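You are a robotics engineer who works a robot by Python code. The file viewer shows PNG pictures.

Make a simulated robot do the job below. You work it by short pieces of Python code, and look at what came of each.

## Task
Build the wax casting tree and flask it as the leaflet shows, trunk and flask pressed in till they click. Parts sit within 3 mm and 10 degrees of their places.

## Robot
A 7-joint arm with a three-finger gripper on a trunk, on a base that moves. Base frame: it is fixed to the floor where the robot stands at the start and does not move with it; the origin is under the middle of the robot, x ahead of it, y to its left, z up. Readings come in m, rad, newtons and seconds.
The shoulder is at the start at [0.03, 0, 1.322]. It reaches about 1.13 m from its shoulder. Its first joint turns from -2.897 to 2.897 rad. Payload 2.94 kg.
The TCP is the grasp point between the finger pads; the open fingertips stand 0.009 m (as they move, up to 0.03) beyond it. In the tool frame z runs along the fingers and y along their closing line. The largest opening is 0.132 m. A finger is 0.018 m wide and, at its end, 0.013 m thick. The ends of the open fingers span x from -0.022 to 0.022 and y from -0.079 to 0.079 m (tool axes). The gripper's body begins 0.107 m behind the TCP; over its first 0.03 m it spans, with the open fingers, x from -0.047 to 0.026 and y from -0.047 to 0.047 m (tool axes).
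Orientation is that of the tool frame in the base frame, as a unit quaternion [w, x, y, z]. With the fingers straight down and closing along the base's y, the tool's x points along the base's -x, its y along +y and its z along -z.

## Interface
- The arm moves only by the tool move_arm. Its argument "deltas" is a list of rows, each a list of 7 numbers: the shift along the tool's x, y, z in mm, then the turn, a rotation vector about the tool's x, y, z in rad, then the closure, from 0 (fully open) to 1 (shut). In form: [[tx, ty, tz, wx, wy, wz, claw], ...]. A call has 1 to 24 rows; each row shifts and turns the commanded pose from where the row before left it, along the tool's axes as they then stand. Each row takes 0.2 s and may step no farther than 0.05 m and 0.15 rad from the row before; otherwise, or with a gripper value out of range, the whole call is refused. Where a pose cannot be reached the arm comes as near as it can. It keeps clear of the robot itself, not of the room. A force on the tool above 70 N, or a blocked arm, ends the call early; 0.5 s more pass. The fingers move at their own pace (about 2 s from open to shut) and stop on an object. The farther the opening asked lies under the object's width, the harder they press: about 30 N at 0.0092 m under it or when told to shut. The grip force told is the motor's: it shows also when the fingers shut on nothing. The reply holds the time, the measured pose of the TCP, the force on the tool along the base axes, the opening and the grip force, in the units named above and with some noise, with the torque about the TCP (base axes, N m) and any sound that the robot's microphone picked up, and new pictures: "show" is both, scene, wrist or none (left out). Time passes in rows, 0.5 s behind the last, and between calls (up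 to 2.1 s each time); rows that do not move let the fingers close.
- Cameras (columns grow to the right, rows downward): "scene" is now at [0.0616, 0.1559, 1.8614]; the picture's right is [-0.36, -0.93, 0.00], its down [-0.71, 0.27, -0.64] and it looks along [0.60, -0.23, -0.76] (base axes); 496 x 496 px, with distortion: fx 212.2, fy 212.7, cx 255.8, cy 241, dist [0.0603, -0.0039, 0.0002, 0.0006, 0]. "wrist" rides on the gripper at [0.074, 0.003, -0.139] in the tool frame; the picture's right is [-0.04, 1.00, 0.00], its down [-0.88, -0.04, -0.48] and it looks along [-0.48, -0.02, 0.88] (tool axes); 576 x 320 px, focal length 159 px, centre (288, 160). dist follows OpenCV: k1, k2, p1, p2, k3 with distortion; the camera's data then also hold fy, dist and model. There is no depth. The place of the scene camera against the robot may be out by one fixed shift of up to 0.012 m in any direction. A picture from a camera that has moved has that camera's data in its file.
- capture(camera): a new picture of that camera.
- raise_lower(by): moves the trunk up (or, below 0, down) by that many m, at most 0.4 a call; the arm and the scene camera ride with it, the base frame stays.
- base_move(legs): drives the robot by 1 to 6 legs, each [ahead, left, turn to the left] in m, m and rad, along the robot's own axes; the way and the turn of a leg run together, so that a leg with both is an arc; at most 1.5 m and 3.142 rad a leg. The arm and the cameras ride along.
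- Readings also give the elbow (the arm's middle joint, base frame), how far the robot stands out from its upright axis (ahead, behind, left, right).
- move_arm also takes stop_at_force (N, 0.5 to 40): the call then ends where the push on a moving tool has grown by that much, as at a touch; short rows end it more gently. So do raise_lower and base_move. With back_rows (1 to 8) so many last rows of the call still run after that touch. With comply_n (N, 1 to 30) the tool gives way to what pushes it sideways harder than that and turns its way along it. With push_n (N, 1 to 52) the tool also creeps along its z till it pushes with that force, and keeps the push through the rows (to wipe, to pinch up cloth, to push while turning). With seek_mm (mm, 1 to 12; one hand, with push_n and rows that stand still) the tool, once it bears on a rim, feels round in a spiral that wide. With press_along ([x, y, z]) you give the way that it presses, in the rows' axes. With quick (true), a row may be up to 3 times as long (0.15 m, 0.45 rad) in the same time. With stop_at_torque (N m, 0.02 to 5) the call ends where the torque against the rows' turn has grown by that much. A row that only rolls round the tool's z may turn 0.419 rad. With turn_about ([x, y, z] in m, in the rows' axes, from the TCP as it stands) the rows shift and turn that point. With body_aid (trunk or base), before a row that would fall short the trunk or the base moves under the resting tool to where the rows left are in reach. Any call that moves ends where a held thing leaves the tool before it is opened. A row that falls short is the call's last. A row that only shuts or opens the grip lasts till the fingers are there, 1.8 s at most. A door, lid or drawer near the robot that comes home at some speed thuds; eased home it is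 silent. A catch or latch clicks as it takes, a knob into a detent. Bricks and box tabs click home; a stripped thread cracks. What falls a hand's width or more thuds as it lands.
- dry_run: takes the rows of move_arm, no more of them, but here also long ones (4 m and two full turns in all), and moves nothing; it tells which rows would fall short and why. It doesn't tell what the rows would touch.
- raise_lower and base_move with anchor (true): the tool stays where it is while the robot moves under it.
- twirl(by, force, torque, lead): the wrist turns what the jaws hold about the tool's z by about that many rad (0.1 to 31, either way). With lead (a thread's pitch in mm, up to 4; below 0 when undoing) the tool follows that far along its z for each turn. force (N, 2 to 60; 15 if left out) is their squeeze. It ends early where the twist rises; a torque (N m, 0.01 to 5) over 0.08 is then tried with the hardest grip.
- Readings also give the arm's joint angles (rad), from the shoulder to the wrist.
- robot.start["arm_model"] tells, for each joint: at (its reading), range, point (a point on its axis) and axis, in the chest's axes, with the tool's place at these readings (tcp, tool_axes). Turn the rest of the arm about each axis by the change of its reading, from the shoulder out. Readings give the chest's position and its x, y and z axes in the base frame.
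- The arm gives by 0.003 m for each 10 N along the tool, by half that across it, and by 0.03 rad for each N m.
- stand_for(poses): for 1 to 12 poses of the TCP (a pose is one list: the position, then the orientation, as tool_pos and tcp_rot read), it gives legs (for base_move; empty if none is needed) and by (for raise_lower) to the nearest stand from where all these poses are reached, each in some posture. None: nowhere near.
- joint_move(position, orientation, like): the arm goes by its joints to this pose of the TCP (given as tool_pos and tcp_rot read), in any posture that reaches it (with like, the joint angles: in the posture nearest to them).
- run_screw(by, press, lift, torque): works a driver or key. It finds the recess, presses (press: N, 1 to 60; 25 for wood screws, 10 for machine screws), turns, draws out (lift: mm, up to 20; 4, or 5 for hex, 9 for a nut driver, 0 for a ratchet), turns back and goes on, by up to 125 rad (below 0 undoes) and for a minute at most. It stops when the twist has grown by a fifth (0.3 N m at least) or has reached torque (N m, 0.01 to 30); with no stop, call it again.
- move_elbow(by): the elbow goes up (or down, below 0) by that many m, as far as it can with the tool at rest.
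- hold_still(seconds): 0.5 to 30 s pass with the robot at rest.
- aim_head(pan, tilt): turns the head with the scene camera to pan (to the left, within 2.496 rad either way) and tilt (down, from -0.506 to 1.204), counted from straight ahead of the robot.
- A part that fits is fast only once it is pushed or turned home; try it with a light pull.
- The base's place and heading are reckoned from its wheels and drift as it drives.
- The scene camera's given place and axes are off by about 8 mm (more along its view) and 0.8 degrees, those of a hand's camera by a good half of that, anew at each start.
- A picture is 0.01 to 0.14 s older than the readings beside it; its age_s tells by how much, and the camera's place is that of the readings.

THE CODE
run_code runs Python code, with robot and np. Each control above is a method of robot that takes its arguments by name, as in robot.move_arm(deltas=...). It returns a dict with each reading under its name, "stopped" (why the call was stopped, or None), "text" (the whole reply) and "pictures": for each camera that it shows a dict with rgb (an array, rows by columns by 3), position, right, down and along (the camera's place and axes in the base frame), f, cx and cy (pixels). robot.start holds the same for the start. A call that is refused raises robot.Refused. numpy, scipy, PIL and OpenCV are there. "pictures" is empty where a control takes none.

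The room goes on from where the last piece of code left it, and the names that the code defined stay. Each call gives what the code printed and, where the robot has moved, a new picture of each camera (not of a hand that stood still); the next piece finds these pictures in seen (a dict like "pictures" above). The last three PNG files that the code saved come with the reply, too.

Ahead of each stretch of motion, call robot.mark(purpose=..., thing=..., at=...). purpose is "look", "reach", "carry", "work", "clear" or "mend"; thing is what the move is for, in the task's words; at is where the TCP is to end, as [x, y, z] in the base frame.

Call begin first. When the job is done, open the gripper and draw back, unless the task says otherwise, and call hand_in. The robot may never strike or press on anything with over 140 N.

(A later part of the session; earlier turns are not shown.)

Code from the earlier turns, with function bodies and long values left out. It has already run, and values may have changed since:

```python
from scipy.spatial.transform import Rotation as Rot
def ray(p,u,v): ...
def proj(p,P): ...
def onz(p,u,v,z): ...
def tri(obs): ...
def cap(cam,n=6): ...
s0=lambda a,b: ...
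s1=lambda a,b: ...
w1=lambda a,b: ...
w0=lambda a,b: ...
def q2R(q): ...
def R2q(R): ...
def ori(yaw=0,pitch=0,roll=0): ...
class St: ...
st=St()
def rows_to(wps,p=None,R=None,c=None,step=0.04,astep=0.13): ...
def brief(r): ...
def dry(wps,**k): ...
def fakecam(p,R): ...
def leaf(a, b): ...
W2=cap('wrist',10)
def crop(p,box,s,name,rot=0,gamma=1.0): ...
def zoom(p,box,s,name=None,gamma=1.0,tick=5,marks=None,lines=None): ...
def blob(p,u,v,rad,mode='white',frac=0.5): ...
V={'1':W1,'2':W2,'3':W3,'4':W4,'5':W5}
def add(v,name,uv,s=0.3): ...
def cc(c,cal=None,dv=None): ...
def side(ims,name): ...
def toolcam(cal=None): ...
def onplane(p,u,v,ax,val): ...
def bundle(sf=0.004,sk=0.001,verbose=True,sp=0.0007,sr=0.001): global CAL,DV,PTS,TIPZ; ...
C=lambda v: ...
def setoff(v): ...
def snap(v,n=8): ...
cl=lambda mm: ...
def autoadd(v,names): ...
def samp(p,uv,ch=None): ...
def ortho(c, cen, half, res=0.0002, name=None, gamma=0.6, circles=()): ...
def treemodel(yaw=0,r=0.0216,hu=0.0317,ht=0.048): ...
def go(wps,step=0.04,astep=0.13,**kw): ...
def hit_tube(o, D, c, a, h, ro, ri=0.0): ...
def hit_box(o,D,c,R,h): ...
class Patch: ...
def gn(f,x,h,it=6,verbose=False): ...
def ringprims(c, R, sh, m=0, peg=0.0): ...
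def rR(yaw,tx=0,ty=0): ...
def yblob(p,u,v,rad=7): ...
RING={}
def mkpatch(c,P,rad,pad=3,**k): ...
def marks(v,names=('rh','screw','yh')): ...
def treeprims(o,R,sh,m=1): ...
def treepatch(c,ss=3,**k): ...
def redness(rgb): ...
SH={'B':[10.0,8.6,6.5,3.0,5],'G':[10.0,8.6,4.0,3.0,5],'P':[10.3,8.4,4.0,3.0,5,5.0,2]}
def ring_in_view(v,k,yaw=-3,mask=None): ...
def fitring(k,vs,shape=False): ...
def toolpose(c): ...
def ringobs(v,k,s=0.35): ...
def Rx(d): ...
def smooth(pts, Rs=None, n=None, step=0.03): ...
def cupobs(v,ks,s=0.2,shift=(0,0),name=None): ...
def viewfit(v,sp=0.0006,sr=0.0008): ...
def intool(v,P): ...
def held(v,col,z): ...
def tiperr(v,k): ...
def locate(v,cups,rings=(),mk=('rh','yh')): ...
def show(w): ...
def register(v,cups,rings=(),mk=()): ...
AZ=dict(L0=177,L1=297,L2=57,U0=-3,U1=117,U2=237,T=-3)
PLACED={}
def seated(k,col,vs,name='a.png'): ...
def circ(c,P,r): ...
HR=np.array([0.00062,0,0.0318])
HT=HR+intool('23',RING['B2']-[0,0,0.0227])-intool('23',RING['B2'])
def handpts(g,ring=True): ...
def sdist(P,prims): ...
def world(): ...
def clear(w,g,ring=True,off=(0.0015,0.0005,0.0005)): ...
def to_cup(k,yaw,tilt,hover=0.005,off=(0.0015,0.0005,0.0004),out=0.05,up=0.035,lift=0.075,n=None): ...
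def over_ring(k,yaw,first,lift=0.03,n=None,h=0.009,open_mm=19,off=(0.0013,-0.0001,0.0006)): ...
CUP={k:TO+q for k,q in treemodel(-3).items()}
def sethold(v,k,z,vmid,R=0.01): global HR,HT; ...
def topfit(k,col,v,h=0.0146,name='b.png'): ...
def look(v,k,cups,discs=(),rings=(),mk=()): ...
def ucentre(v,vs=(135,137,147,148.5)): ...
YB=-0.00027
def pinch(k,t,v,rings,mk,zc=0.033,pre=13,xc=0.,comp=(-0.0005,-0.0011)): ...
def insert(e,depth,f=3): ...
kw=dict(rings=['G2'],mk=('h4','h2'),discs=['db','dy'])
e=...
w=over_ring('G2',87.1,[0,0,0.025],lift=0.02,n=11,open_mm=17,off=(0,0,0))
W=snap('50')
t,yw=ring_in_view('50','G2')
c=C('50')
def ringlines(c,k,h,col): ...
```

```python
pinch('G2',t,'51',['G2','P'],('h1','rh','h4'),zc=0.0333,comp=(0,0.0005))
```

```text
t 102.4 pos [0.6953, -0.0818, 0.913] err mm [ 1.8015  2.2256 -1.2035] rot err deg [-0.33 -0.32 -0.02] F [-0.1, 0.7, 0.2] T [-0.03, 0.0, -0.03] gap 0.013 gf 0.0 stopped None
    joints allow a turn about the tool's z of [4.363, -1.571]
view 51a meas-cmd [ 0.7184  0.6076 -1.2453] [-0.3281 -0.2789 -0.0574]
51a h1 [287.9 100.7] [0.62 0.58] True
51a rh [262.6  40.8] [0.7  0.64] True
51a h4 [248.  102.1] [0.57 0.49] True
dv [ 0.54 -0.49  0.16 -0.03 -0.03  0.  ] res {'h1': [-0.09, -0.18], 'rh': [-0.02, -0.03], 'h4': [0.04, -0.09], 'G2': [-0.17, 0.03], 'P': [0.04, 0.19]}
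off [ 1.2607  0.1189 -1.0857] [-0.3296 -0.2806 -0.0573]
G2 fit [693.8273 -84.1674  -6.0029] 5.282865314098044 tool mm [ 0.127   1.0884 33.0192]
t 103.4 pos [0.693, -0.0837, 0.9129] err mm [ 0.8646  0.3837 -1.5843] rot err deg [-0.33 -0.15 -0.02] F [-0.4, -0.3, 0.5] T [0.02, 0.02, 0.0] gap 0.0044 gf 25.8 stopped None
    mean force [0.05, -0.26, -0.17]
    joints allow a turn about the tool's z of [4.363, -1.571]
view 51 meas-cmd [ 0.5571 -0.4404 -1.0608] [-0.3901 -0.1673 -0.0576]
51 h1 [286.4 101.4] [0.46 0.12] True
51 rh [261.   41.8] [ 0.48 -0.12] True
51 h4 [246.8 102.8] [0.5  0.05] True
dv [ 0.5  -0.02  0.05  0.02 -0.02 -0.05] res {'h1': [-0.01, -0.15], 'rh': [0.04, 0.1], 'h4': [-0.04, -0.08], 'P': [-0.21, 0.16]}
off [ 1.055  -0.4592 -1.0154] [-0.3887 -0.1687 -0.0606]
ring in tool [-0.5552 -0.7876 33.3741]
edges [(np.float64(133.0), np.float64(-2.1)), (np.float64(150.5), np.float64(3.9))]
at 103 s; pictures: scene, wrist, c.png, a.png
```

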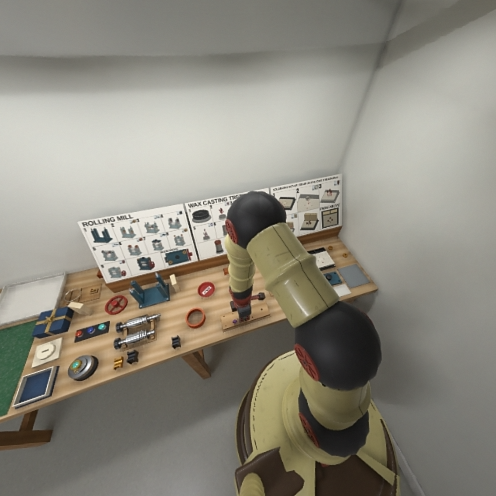

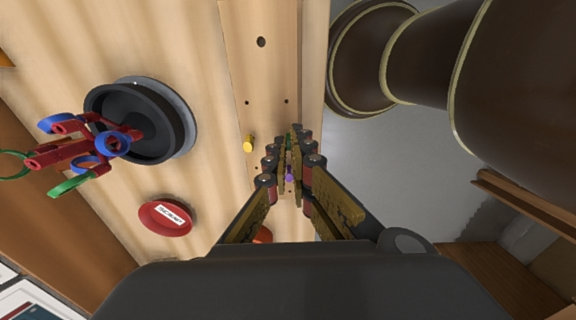

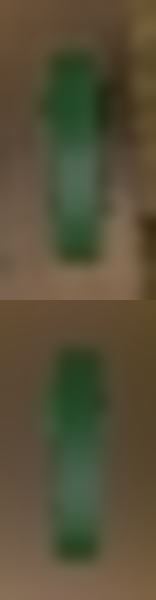

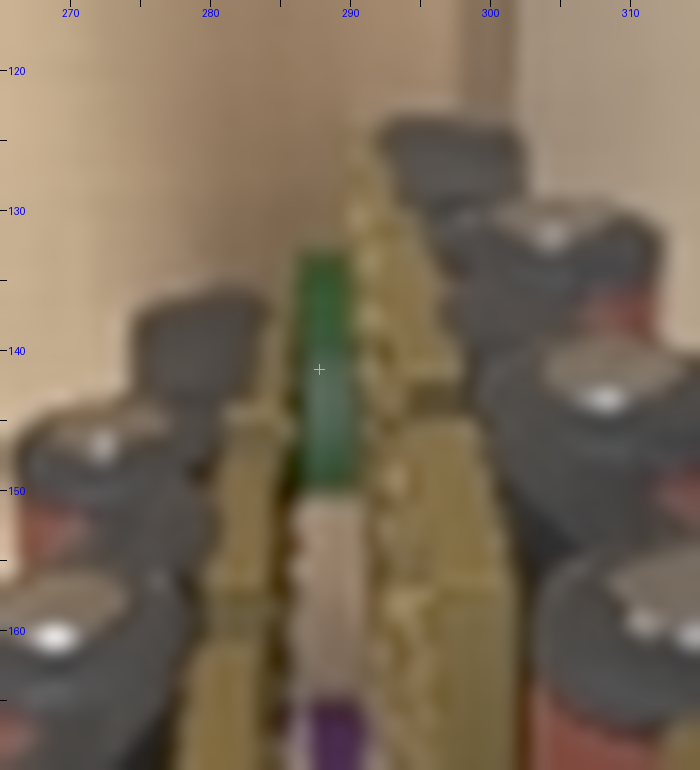

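```python
for k in PLACED: PLACED[k]=(PLACED[k][0],(CUP[k]+[0,0,0.0143],rR(AZ[k]),SH[PLACED[k][0]]))
sethold('51','G2',0.0334,141.6); HT[1]=HR[1]=YB
w=to_cup('U2',147,0,out=0.035,up=0.04,lift=0.10,n=12,off=(0.0005,0.0005,-0.0003)); show(w); m=clear(w,4.4,off=(0.0005,0.0005,-0.0003)); dry(w)
assert m>2
robot.mark(purpose='carry',thing='green ring',at=(w[-1]['p']-[0,0,0.014]).round(4).tolist())
r=go(w); e=look('52','U2',['T'],mk=('rh','h4','h1'),discs=['dy']); held('52','G',0)
```

```text
held [-0.8968  0.     33.4   ] [-1.0471  0.     56.0994]
[[692, -84, 927], [693, -84, 937], [695, -86, 952], [701, -89, 969], [713, -96, 987], [729, -104, 1002], [749, -114, 1015], [771, -124, 1023], [793, -132, 1027], [814, -139, 1027], [832, -141, 1023], [845, -139, 1016], [850, -135, 1009], [850, -134, 1005]]
clearance [124.7 124.  122.  118.2 109.1  96.5  81.1  67.5  56.7  42.6  28.1  16.4   9.    5. ]
16 every row is in reach
t 107.1 pos [0.8512, -0.1337, 1.0045] err mm [ 0.8022  0.0506 -0.167 ] rot err deg [ 0.   0.  -0.1] F [0.4, -0.4, -0.5] T [-0.01, -0.04, 0.02] gap 0.0044 gf 27.9 stopped None
    joints allow a turn about the tool's z of [5.411, -0.349]
view 52 meas-cmd [ 1.0398 -0.1083  0.1239] [-0.024   0.0083 -0.1297]
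dy [372.   74.5] [0.09 0.27] True
52 rh [347.7 162.3] [-0.16 -0.05] True
52 h4 [321.8 164.7] [ 3.09 -2.16] False
52 h1 [327.1 182.4] [-1.03  0.58] True
dv [ 0.05 -0.35 -0.22 -0.03 -0.01  0.28] res {'dy': [-0.23, -0.05], 'rh': [0.04, 0.23], 'h1': [0.9, -0.42]}
off [ 1.0943 -0.4578 -0.0952] [-0.0259  0.0077 -0.1135]
52 T [270.41 139.89] [0.18 0.14] 4.0
dv [ 0.25 -0.3  -0.19 -0.06  0.06  0.21] res {'dy': [-0.17, 0.03], 'rh': [0.09, 0.27], 'h1': [0.96, -0.38], 'T': [-0.05, -0.06]}
off [ 1.2849 -0.4093 -0.0662] [-0.0275  0.0114 -0.118 ]
cup - tip (base mm) [-0.78  0.93 -5.23]
edges [(np.float64(131.2), np.float64(1.3)), (np.float64(133.2), np.float64(-2.0)), (np.float64(150.5), np.float64(6.6)), (np.float64(155.8), np.float64(1.1))]
at 107 s; pictures: scene, wrist, c.png, a.png
```

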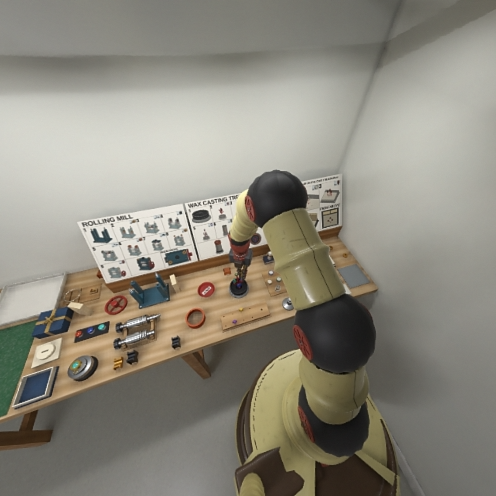

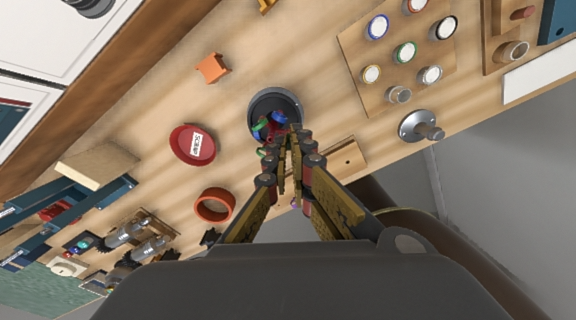

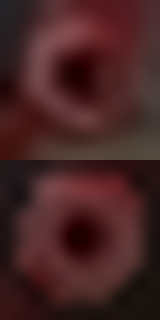

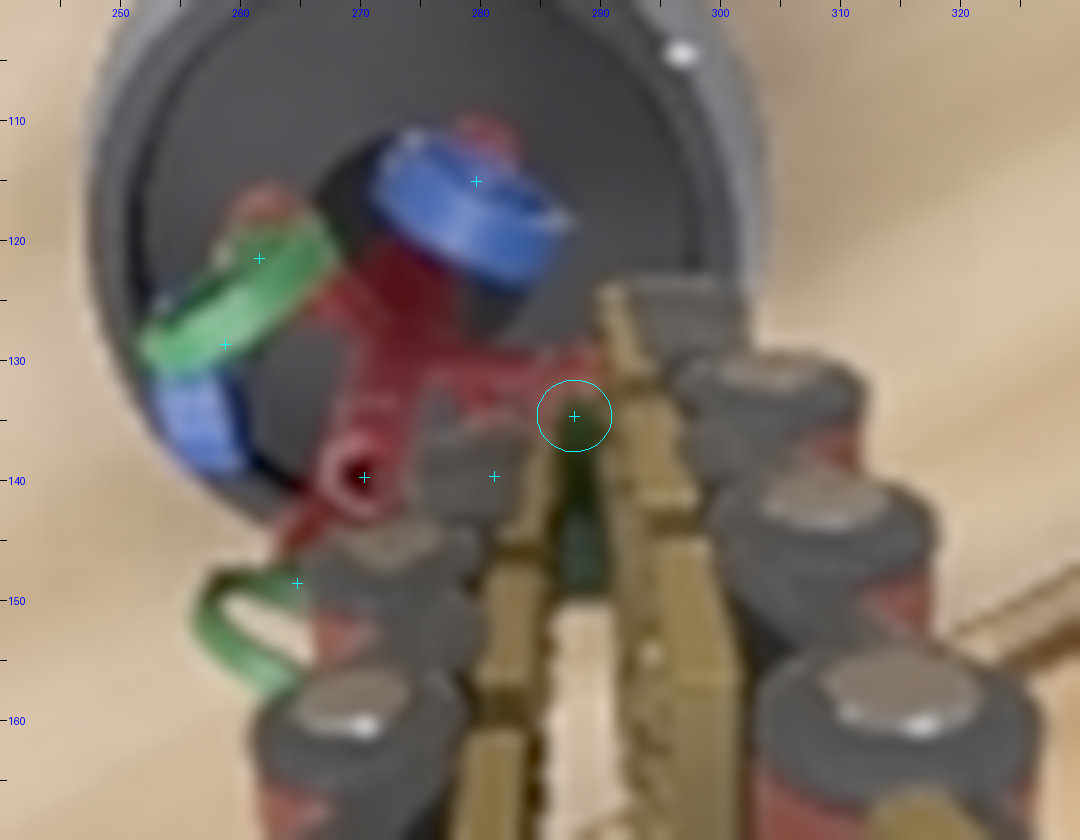

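```python
r=go([dict(p=st.p+e*[0.65,0.65,1]+[0,0,0.0008],n=3)],stop_at_force=3)
kw=dict(mk=('rh',),discs=['db','dy','dg'])
e=look('53','U2',['T'],**kw)
if np.hypot(*e[:2])<0.0008:
    r=insert(e*[0.7,0.7,1],0.0098,3.5); e=look('54','U2',['T'],**kw); held('54','G',0)
```

```text
t 108.0 pos [0.8499, -0.1332, 1.0012] err mm [ 0.0062 -0.057   0.9665] rot err deg [ 0.    0.   -0.24] F [-0.8, 0.0, -0.4] T [0.0, -0.01, -0.05] gap 0.0044 gf 28.2 stopped None
    joints allow a turn about the tool's z of [5.411, -0.349]
view 53 meas-cmd [ 0.3744 -0.5907  0.8258] [ 0.0168  0.0445 -0.2258]
db [380.8  25.3] [0.17 0.68] True
dy [373.5  74.1] [0.6  0.93] True
dg [409.8  51.6] [0.01 0.96] True
53 rh [348.6 163.3] [0.11 0.66] True
dv [ 0.93 -0.2  -0.25 -0.03 -0.2   0.24] res {'db': [0.04, 0.18], 'dy': [-0.4, -0.21], 'dg': [0.16, -0.17], 'rh': [0.04, -0.18]}
off [ 1.3091 -0.7909  0.5727] [ 0.015   0.0333 -0.2122]
53 T [269.6  140.64] [-0.39  0.07] 3.8
dv [ 0.74 -0.44 -0.55  0.08 -0.26  0.34] res {'db': [-0.04, 0.11], 'dy': [-0.49, -0.22], 'dg': [0.12, -0.2], 'rh': [-0.06, -0.1], 'T': [0.12, 0.0]}
off [ 1.1181 -1.0286  0.2716] [ 0.0212  0.0298 -0.2061]
cup - tip (base mm) [-0.09  0.9  -1.14]
at 108 s; pictures: scene, wrist, c.png, a.png
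```

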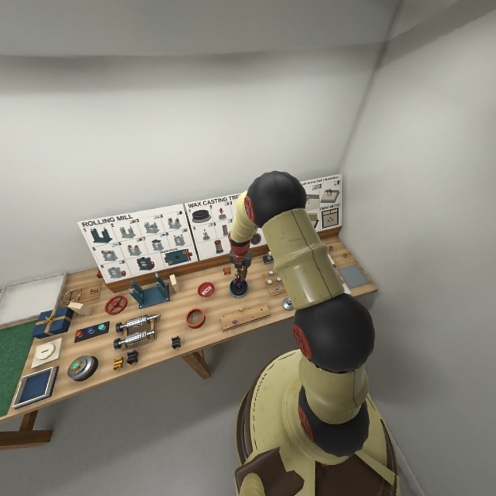

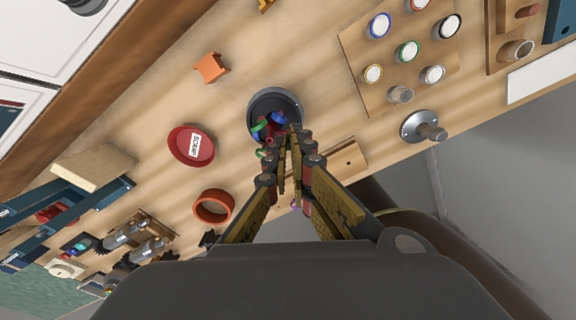

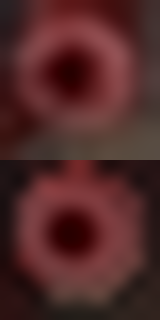

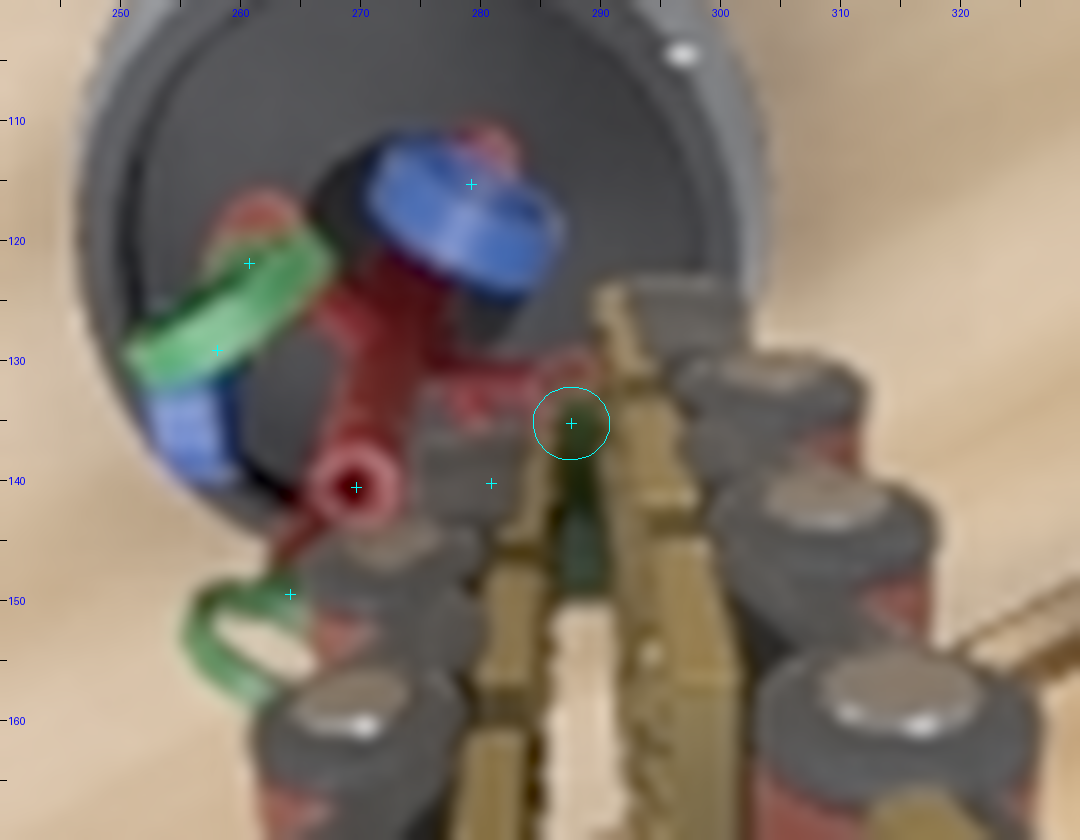

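```python
r=insert(np.array([-0.00015,0.00075,e[2]]),0.0098,3.5); e=look('54','U2',['T'],**kw); held('54','G',0)
```

```text
t 110.9 pos [0.8509, -0.1328, 0.9899] err mm [ 1.1562 -0.407   0.6053] rot err deg [-0.08  0.14 -0.24] F [-0.9, -0.7, 0.8] T [-0.06, 0.08, 0.01] gap 0.0044 gf 28.6 stopped stopped in row 12: the force on the tool changed by as much as was asked; the commanded pose now lies on the row's line, as far along as the tool got
    joints allow a turn about the tool's z of [5.411, -0.349]
    stopped in row 12 the force on the tool changed by as much as was asked; the commanded pose now lies on the row's line, as far along as the tool got
view 54 meas-cmd [ 1.1213 -0.61    0.838 ] [-0.061   0.1655 -0.25  ]
db [385.4  22.6] [-0.21  0.45] True
dy [377.2  73.6] [0.23 0.54] True
dg [415.2  50.1] [-0.42  0.59] True
54 rh [350.5 165.4] [-0.18  0.1 ] True
dv [ 0.38 -0.26  0.14 -0.11 -0.04  0.16] res {'db': [0.04, 0.09], 'dy': [-0.37, -0.15], 'dg': [0.21, -0.12], 'rh': [0.1, 0.09]}
off [ 1.5054 -0.8698  0.9785] [-0.0674  0.1632 -0.241 ]
54 T [269.14 142.77] [-0.42 -0.89] 4.0
dv [-0.1  -0.23  0.39  0.02 -0.47  1.  ] res {'db': [-0.08, -0.13], 'dy': [-0.5, -0.36], 'dg': [0.07, -0.31], 'rh': [-0.05, -0.08], 'T': [0.21, 0.46]}
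off [ 1.0251 -0.8369  1.2301] [-0.0597  0.1388 -0.1929]
cup - tip (base mm) [0.26 0.04 8.84]
edges [(np.float64(131.0), np.float64(1.2)), (np.float64(133.4), np.float64(-1.4)), (np.float64(150.5), np.float64(6.6))]
at 111 s; pictures: scene, wrist, c.png, a.png
```

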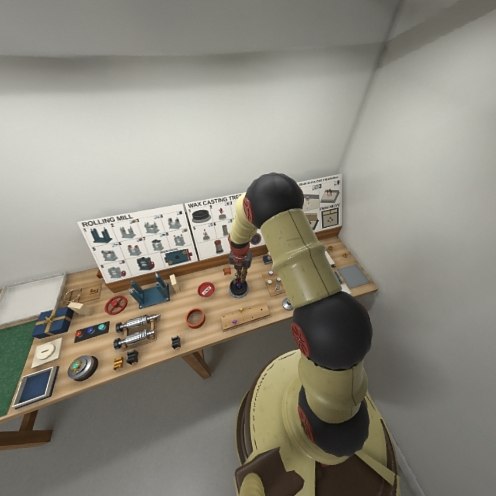

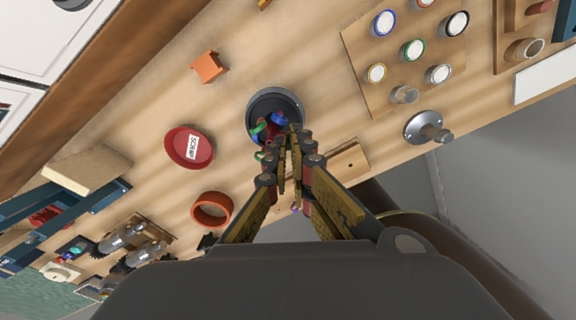

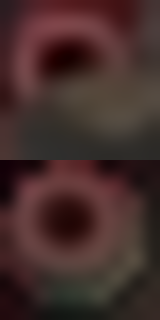

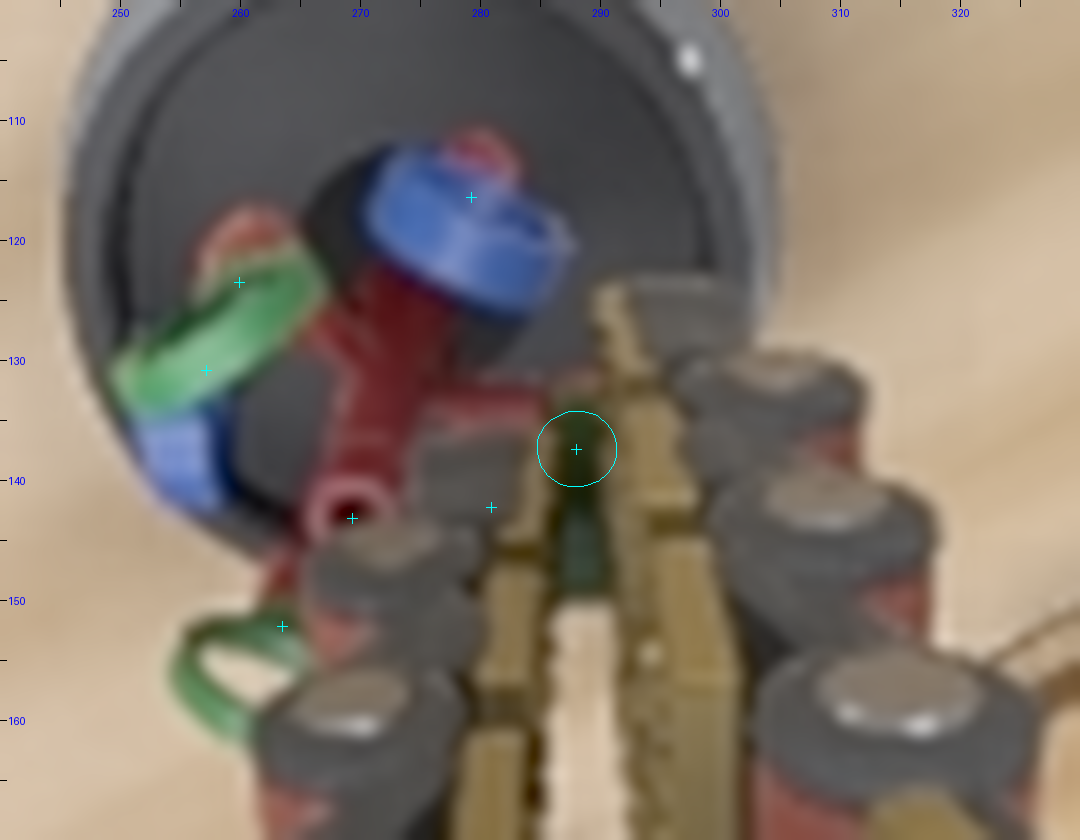

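```python
def pv(v,P,h=17,s=11):
    u,w=proj(C(v),P); u=int(u);w=int(w); return zoom(V[v],(u-h,max(0,w-h),u+h,w+h),s,gamma=0.7)
P=RING['P']+[0,0,0.003]
side([pv(v,P) for v in('36','37','41','48')],'a.png'); side([pv(v,P) for v in('19','10','50','29')],'b.png')
crop(W2,(366,86,390,106),36,'c.png',180)
```

```text
at 111 s; pictures: a.png, b.png, c.png
```

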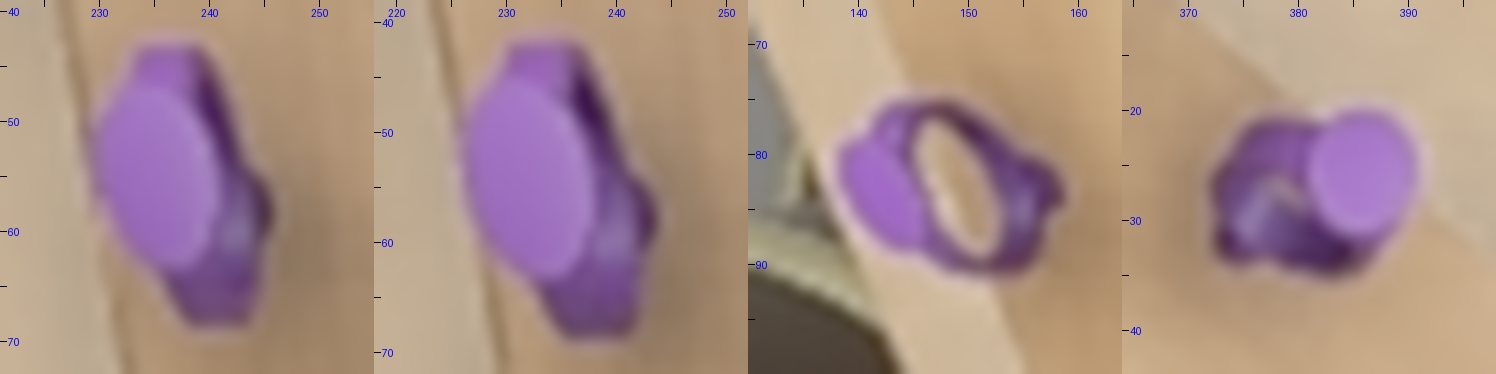

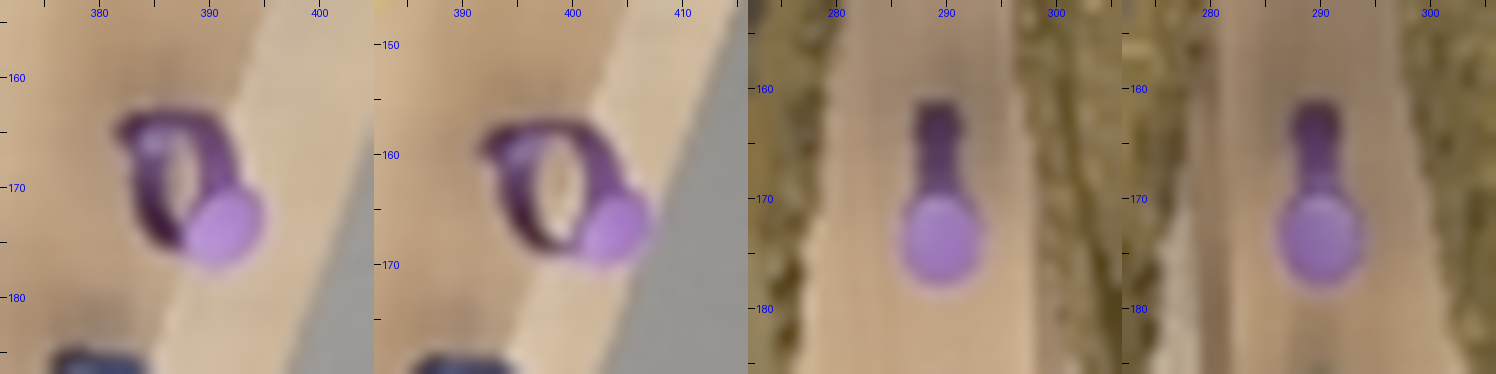

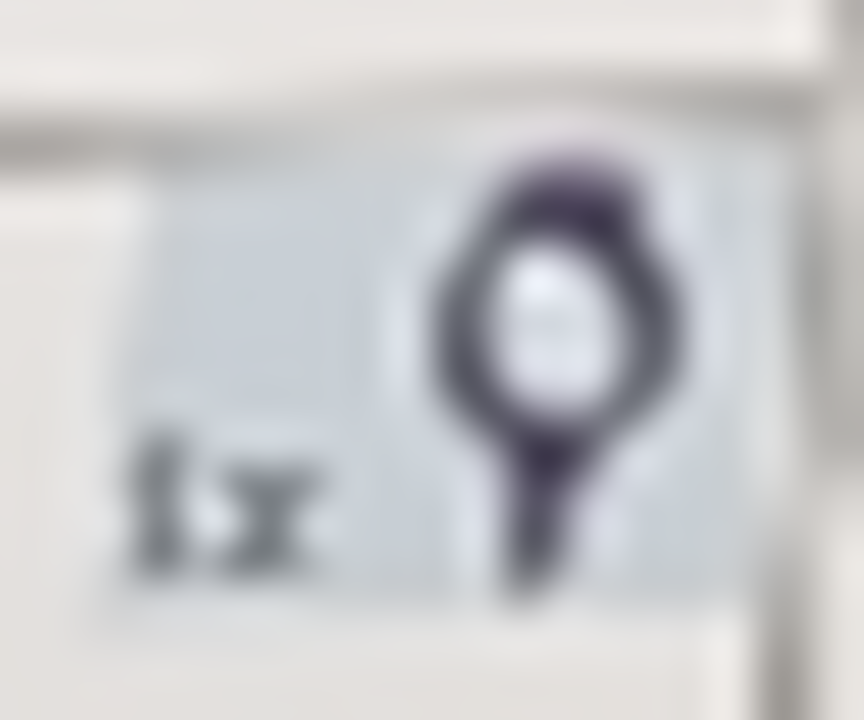

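```python
robot.mark(purpose='clear',thing='green ring',at=(st.p+[0,0,0.025]).round(4).tolist())
PLACED['U2']=('G',(CUP['U2']+[0,0,0.0143],rR(AZ['U2']),SH['G']))
w=over_ring('P',87.3,[0,0,0.025],lift=0.025,n=11,open_mm=22,h=0.011,off=(0.0003,0,0.0003)); show(w)
r=go([dict(c=cl(8.8))]+w[:1]); W=snap('55'); autoadd('55',['db','dy','dg']); register('55',['T'],[],('rh',))
zoom(W,(240,95,330,165),12,'a.png',gamma=0.7)
assert clear(w[1:],22,False)>8
robot.mark(purpose='reach',thing='purple ring',at=(RING['P']+[0,0,0.032]).round(4).tolist())
r=go(w[1:]); W=snap('56'); PTS['h5']=np.r_[RING['G2'][:2],PTS['h1'][2]]; register('56',[],[],('h1','h5','h4','h2','h3'))
c=C('56'); print(intool('56',RING['P'])*1000)
def oval(c,P,yaw=-3): th=np.linspace(0,6.283,60); return proj(c,np.array(P)+np.stack([0.00475*np.cos(th),0.0065*np.sin(th),0*th],1)@rR(yaw).T)
side([zoom(W,(270,120,305,160),20,gamma=0.8),zoom(W,(270,120,305,160),20,gamma=0.8,lines=[oval(c,RING['P']+[0,0,0.012])],marks=[proj(c,RING['P'])])],'b.png')
zoom(W,(0,40,200,170),7,'c.png',gamma=0.8)
```

```text
[[850, -132, 1014], [844, -129, 1022], [829, -121, 1026], [811, -110, 1027], [789, -97, 1024], [766, -83, 1018], [744, -70, 1008], [724, -59, 994], [709, -50, 976], [700, -45, 957], [697, -43, 941], [696, -42, 930], [696, -42, 925], [696, -42, 924]]
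t 112.2 pos [0.8506, -0.1319, 1.0149] err mm [0.8562 0.493  0.6053] rot err deg [-0.04  0.25  0.01] F [-1.1, 0.7, 0.2] T [-0.02, 0.02, -0.01] gap 0.0082 gf 0.0 stopped None
    joints allow a turn about the tool's z of [5.411, -0.349]
view 55 meas-cmd [ 1.327  -0.2391  0.4527] [-0.0976  0.2238 -0.0757]
db [375.9  27.7] [-0.4   0.23] True
dy [369.4  73.8] [0.14 0.47] True
dg [403.4  52.5] [-0.53  0.38] True
55 rh [346.4 159.4] [-0.02  0.12] True
dv [ 0.21 -0.32  0.15 -0.17 -0.07 -0.02] res {'db': [0.15, 0.15], 'dy': [-0.35, -0.2], 'dg': [0.26, -0.07], 'rh': [-0.11, 0.01]}
off [ 1.5323 -0.5577  0.5991] [-0.1072  0.2201 -0.0768]
55 T [271.62 136.03] [ 0.14 -0.05] 4.4
dv [ 0.27 -0.22  0.27 -0.21 -0.06 -0.03] res {'db': [0.19, 0.16], 'dy': [-0.31, -0.2], 'dg': [0.27, -0.06], 'rh': [-0.08, -0.02], 'T': [-0.05, 0.01]}
off [ 1.5933 -0.4572  0.7235] [-0.1098  0.2205 -0.0777]
clearance [ 26.9  30.9  34.1  43.9  60.4  79.8  99.  111.6 119.9 121.9 121.8 121.8 121.8]
t 115.1 pos [0.6956, -0.0403, 0.9264] err mm [-0.4279  1.9364  2.6053] rot err deg [ 0.17  0.16 -0.14] F [0.3, 0.6, 0.8] T [0.0, 0.02, 0.02] gap 0.022 gf 0.0 stopped None
    joints allow a turn about the tool's z of [4.189, -1.745]
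view 56 meas-cmd [-0.8164  1.3056  1.9103] [ 0.1356  0.1993 -0.0856]
56 h1 [284.9  55.4] [0.54 0.64] True
56 h5 [286.3  98.4] [0.37 0.47] True
56 h4 [242.4  56.8] [0.35 0.53] True
56 h2 [253.4 134.3] [0.26 0.51] True
56 h3 [288.5 161.6] [0.34 0.31] True
dv [ 0.34 -0.52 -0.11 -0.04 -0.02  0.02] res {'h1': [-0.16, -0.09], 'h5': [-0.04, -0.02], 'h4': [0.07, 0.02], 'h2': [0.06, -0.12], 'h3': [-0.07, 0.03]}
off [-0.476   0.7892  1.7971] [ 0.1331  0.1981 -0.0843]
[ 0.8487 -0.9756 45.4922]
at 115 s; pictures: scene, wrist, a.png, b.png, c.png
```

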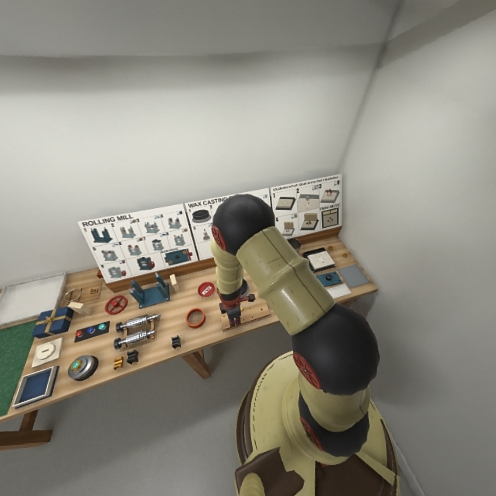

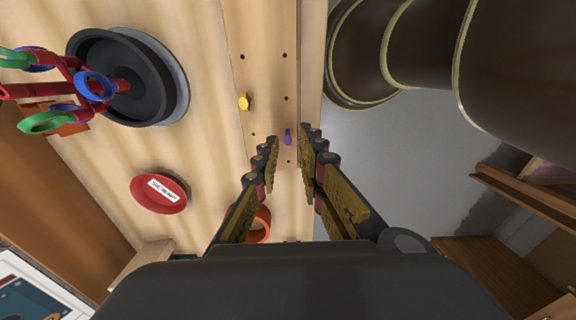

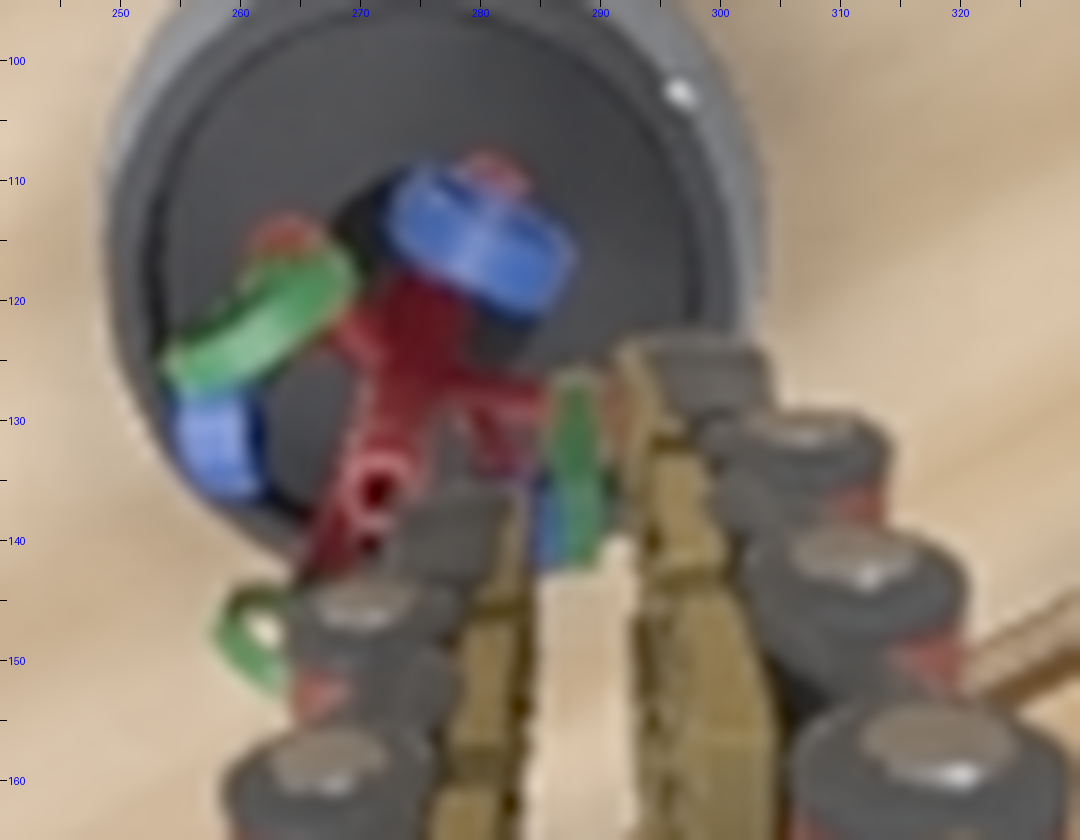

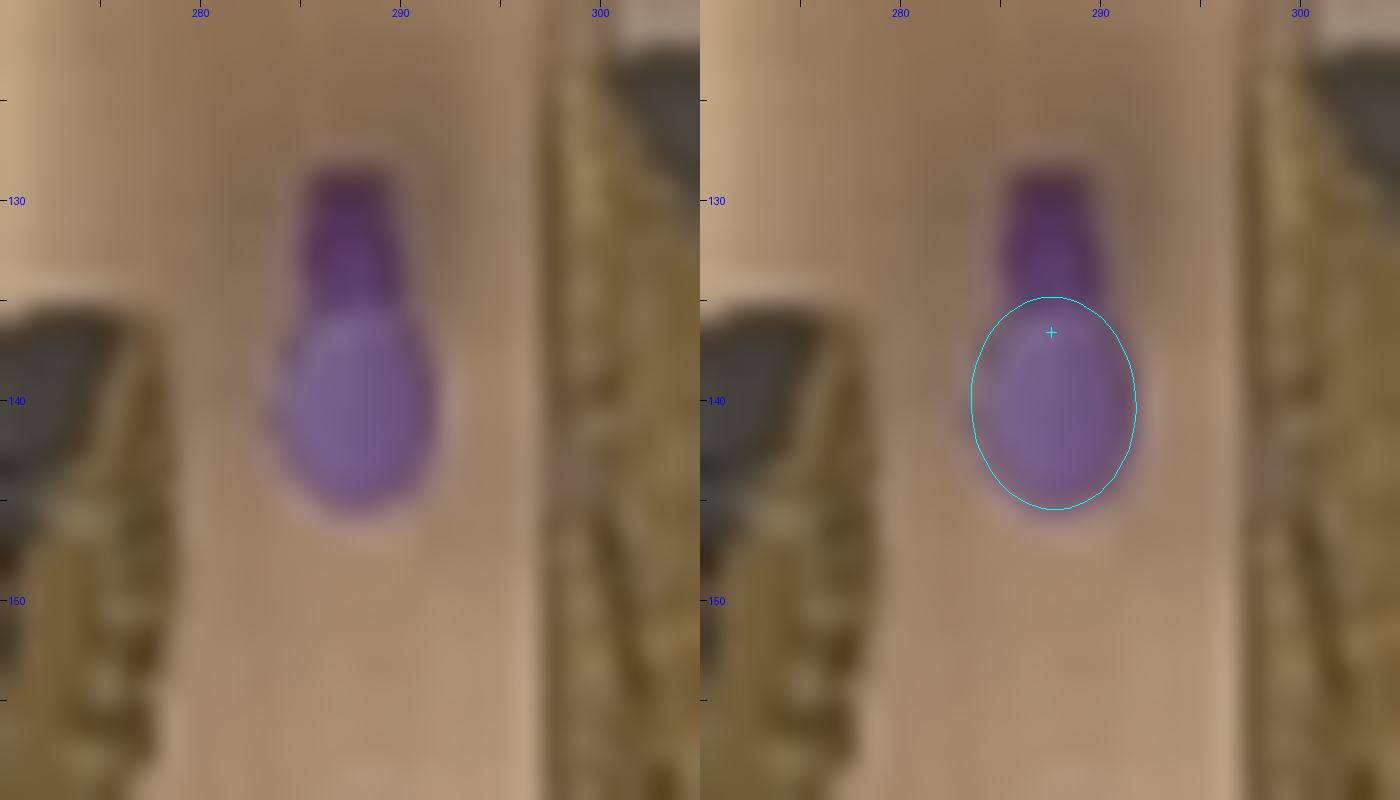

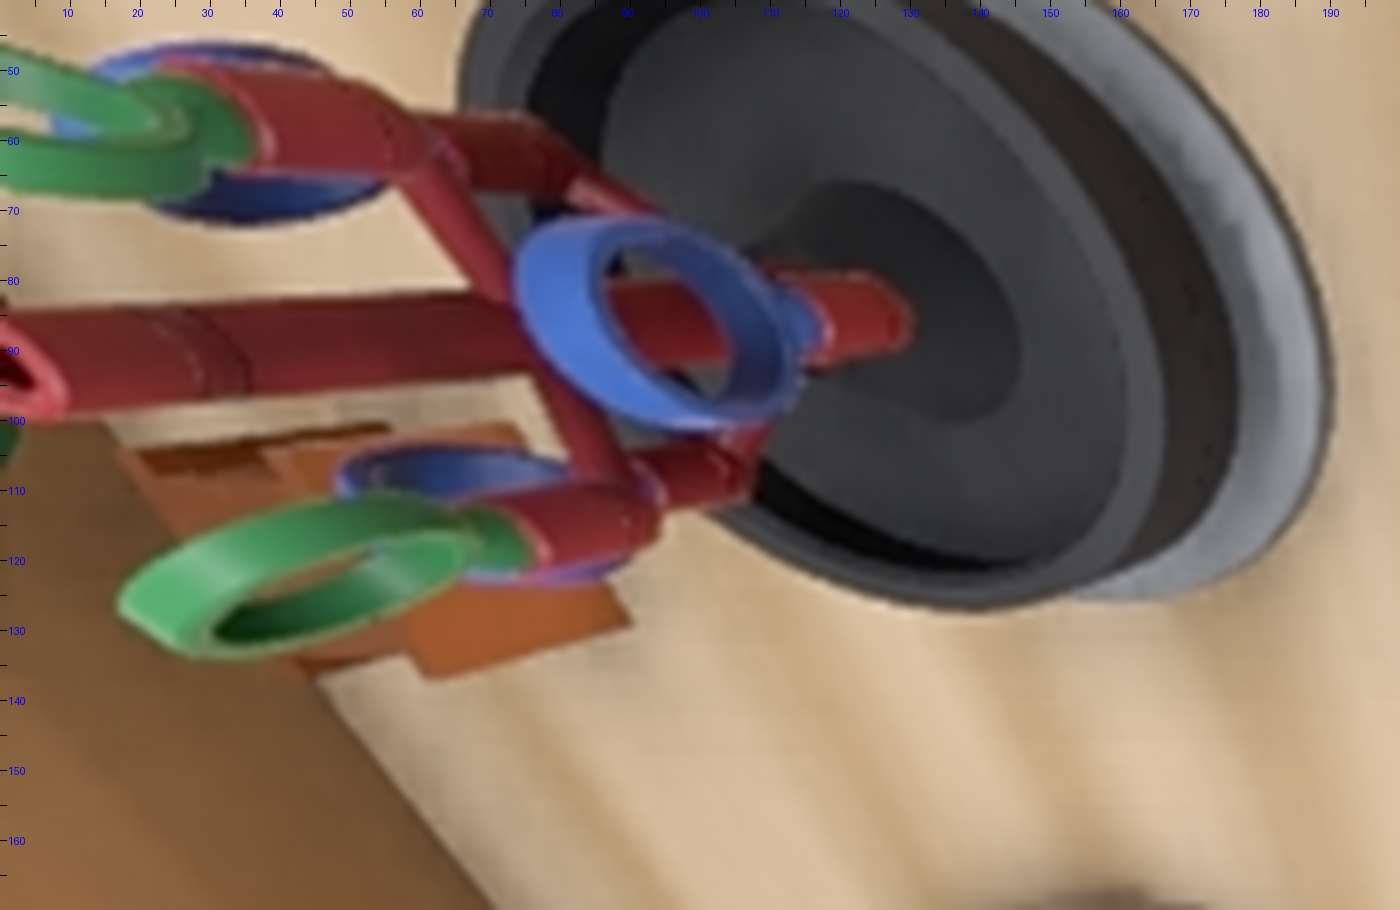

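```python
r=go([dict(p=st.p+st.R@np.array([0.0009,-0.0005,0.0133]),n=4,c=cl(16))],stop_at_force=6)
W=snap('57'); register('57',[],[],('h1','h5','h4','h3')); c=C('57'); t=intool('57',RING['P']); print(t*1000)
side([zoom(W,(270,120,305,160),20,gamma=0.8),zoom(W,(270,120,305,160),20,gamma=0.8,lines=[oval(c,RING['P']+[0,0,0.013])],marks=[proj(c,RING['P'])])],'b.png')
```

```text
t 116.4 pos [0.6966, -0.0414, 0.9115] err mm [0.1151 1.7589 1.0053] rot err deg [ 0.17  0.16 -0.14] F [-0.3, 0.3, 0.1] T [0.02, 0.01, -0.02] gap 0.016 gf 0.0 stopped None
    joints allow a turn about the tool's z of [4.189, -1.745]
view 57 meas-cmd [-0.3396  1.1913  0.6443] [ 0.1219  0.1828 -0.1197]
57 h1 [286.3  55. ] [1.09 0.67] True
57 h5 [287.7 101.1] [0.89 0.45] True
57 h4 [240.6  56.8] [1.02 0.69] True
57 h3 [289.7 167.4] [0.63 0.2 ] True
dv [ 0.82 -0.55  0.11 -0.04 -0.06  0.07] res {'h1': [-0.18, -0.06], 'h5': [-0.08, -0.0], 'h4': [-0.0, -0.09], 'h3': [0.02, 0.06]}
off [0.4842 0.639  0.7556] [ 0.1195  0.1796 -0.1156]
[-0.1915  0.5537 31.158 ]
at 116 s; pictures: scene, wrist, b.png
```

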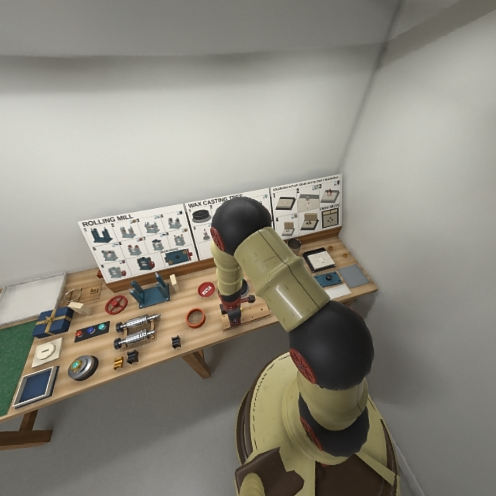

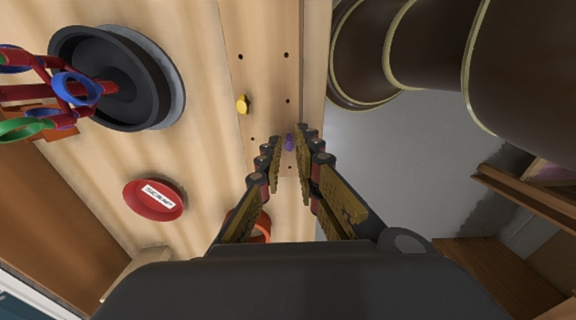

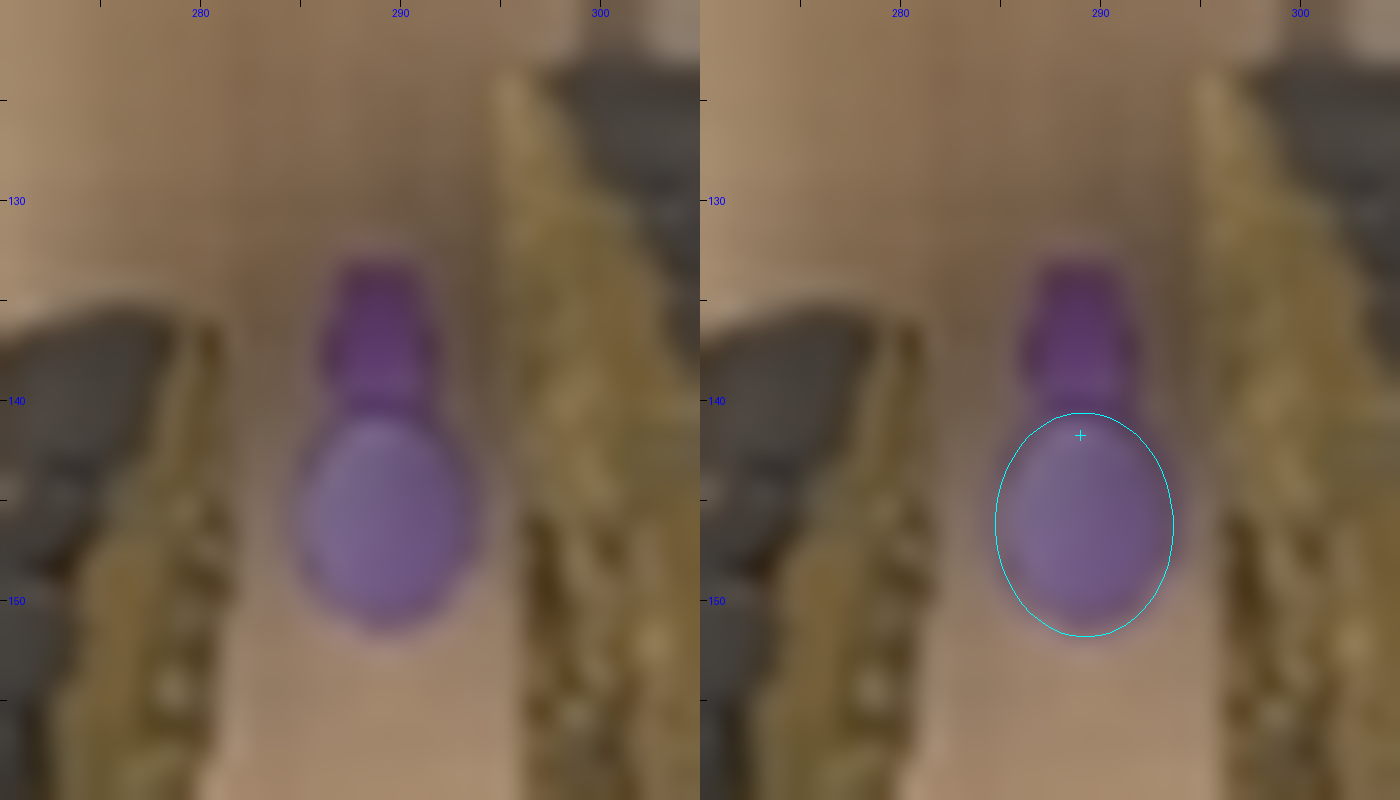

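```python
r=go([dict(c=cl(3.5))])
W=snap('58'); register('58',[],[],('h1','h5','h4','h3')); c=C('58'); t=intool('58',RING['P']); print(t*1000)
side([zoom(W,(270,120,305,160),20,gamma=0.8),zoom(W,(270,120,305,160),20,gamma=0.8,lines=[oval(c,RING['P']+[0,0,0.013])],marks=[proj(c,RING['P'])])],'b.png')
```

```text
t 117.5 pos [0.6966, -0.0416, 0.9114] err mm [0.1151 1.5589 0.9053] rot err deg [ 0.01  0.32 -0.14] F [0.1, -0.5, 0.9] T [-0.02, -0.01, -0.02] gap 0.0079 gf 17.0 stopped None
    mean force [0.02, -0.02, 0.03]
    joints allow a turn about the tool's z of [4.189, -1.745]
view 58 meas-cmd [-0.3025  1.0765  0.579 ] [-0.0044  0.3146 -0.1244]
58 h1 [286.1  55.6] [0.95 0.96] True
58 h5 [287.5 101.6] [0.65 0.73] True
58 h4 [240.4  57.3] [0.86 0.91] True
58 h3 [289.6 167.6] [0.49 0.24] True
dv [ 0.63 -0.74  0.16 -0.04 -0.05  0.08] res {'h1': [-0.22, -0.1], 'h5': [-0.01, -0.09], 'h4': [0.0, -0.06], 'h3': [0.02, 0.13]}
off [0.3245 0.3389 0.7343] [-0.0068  0.312  -0.1199]
[-0.5711  0.3405 31.1364]
at 118 s; pictures: scene, wrist, b.png
```

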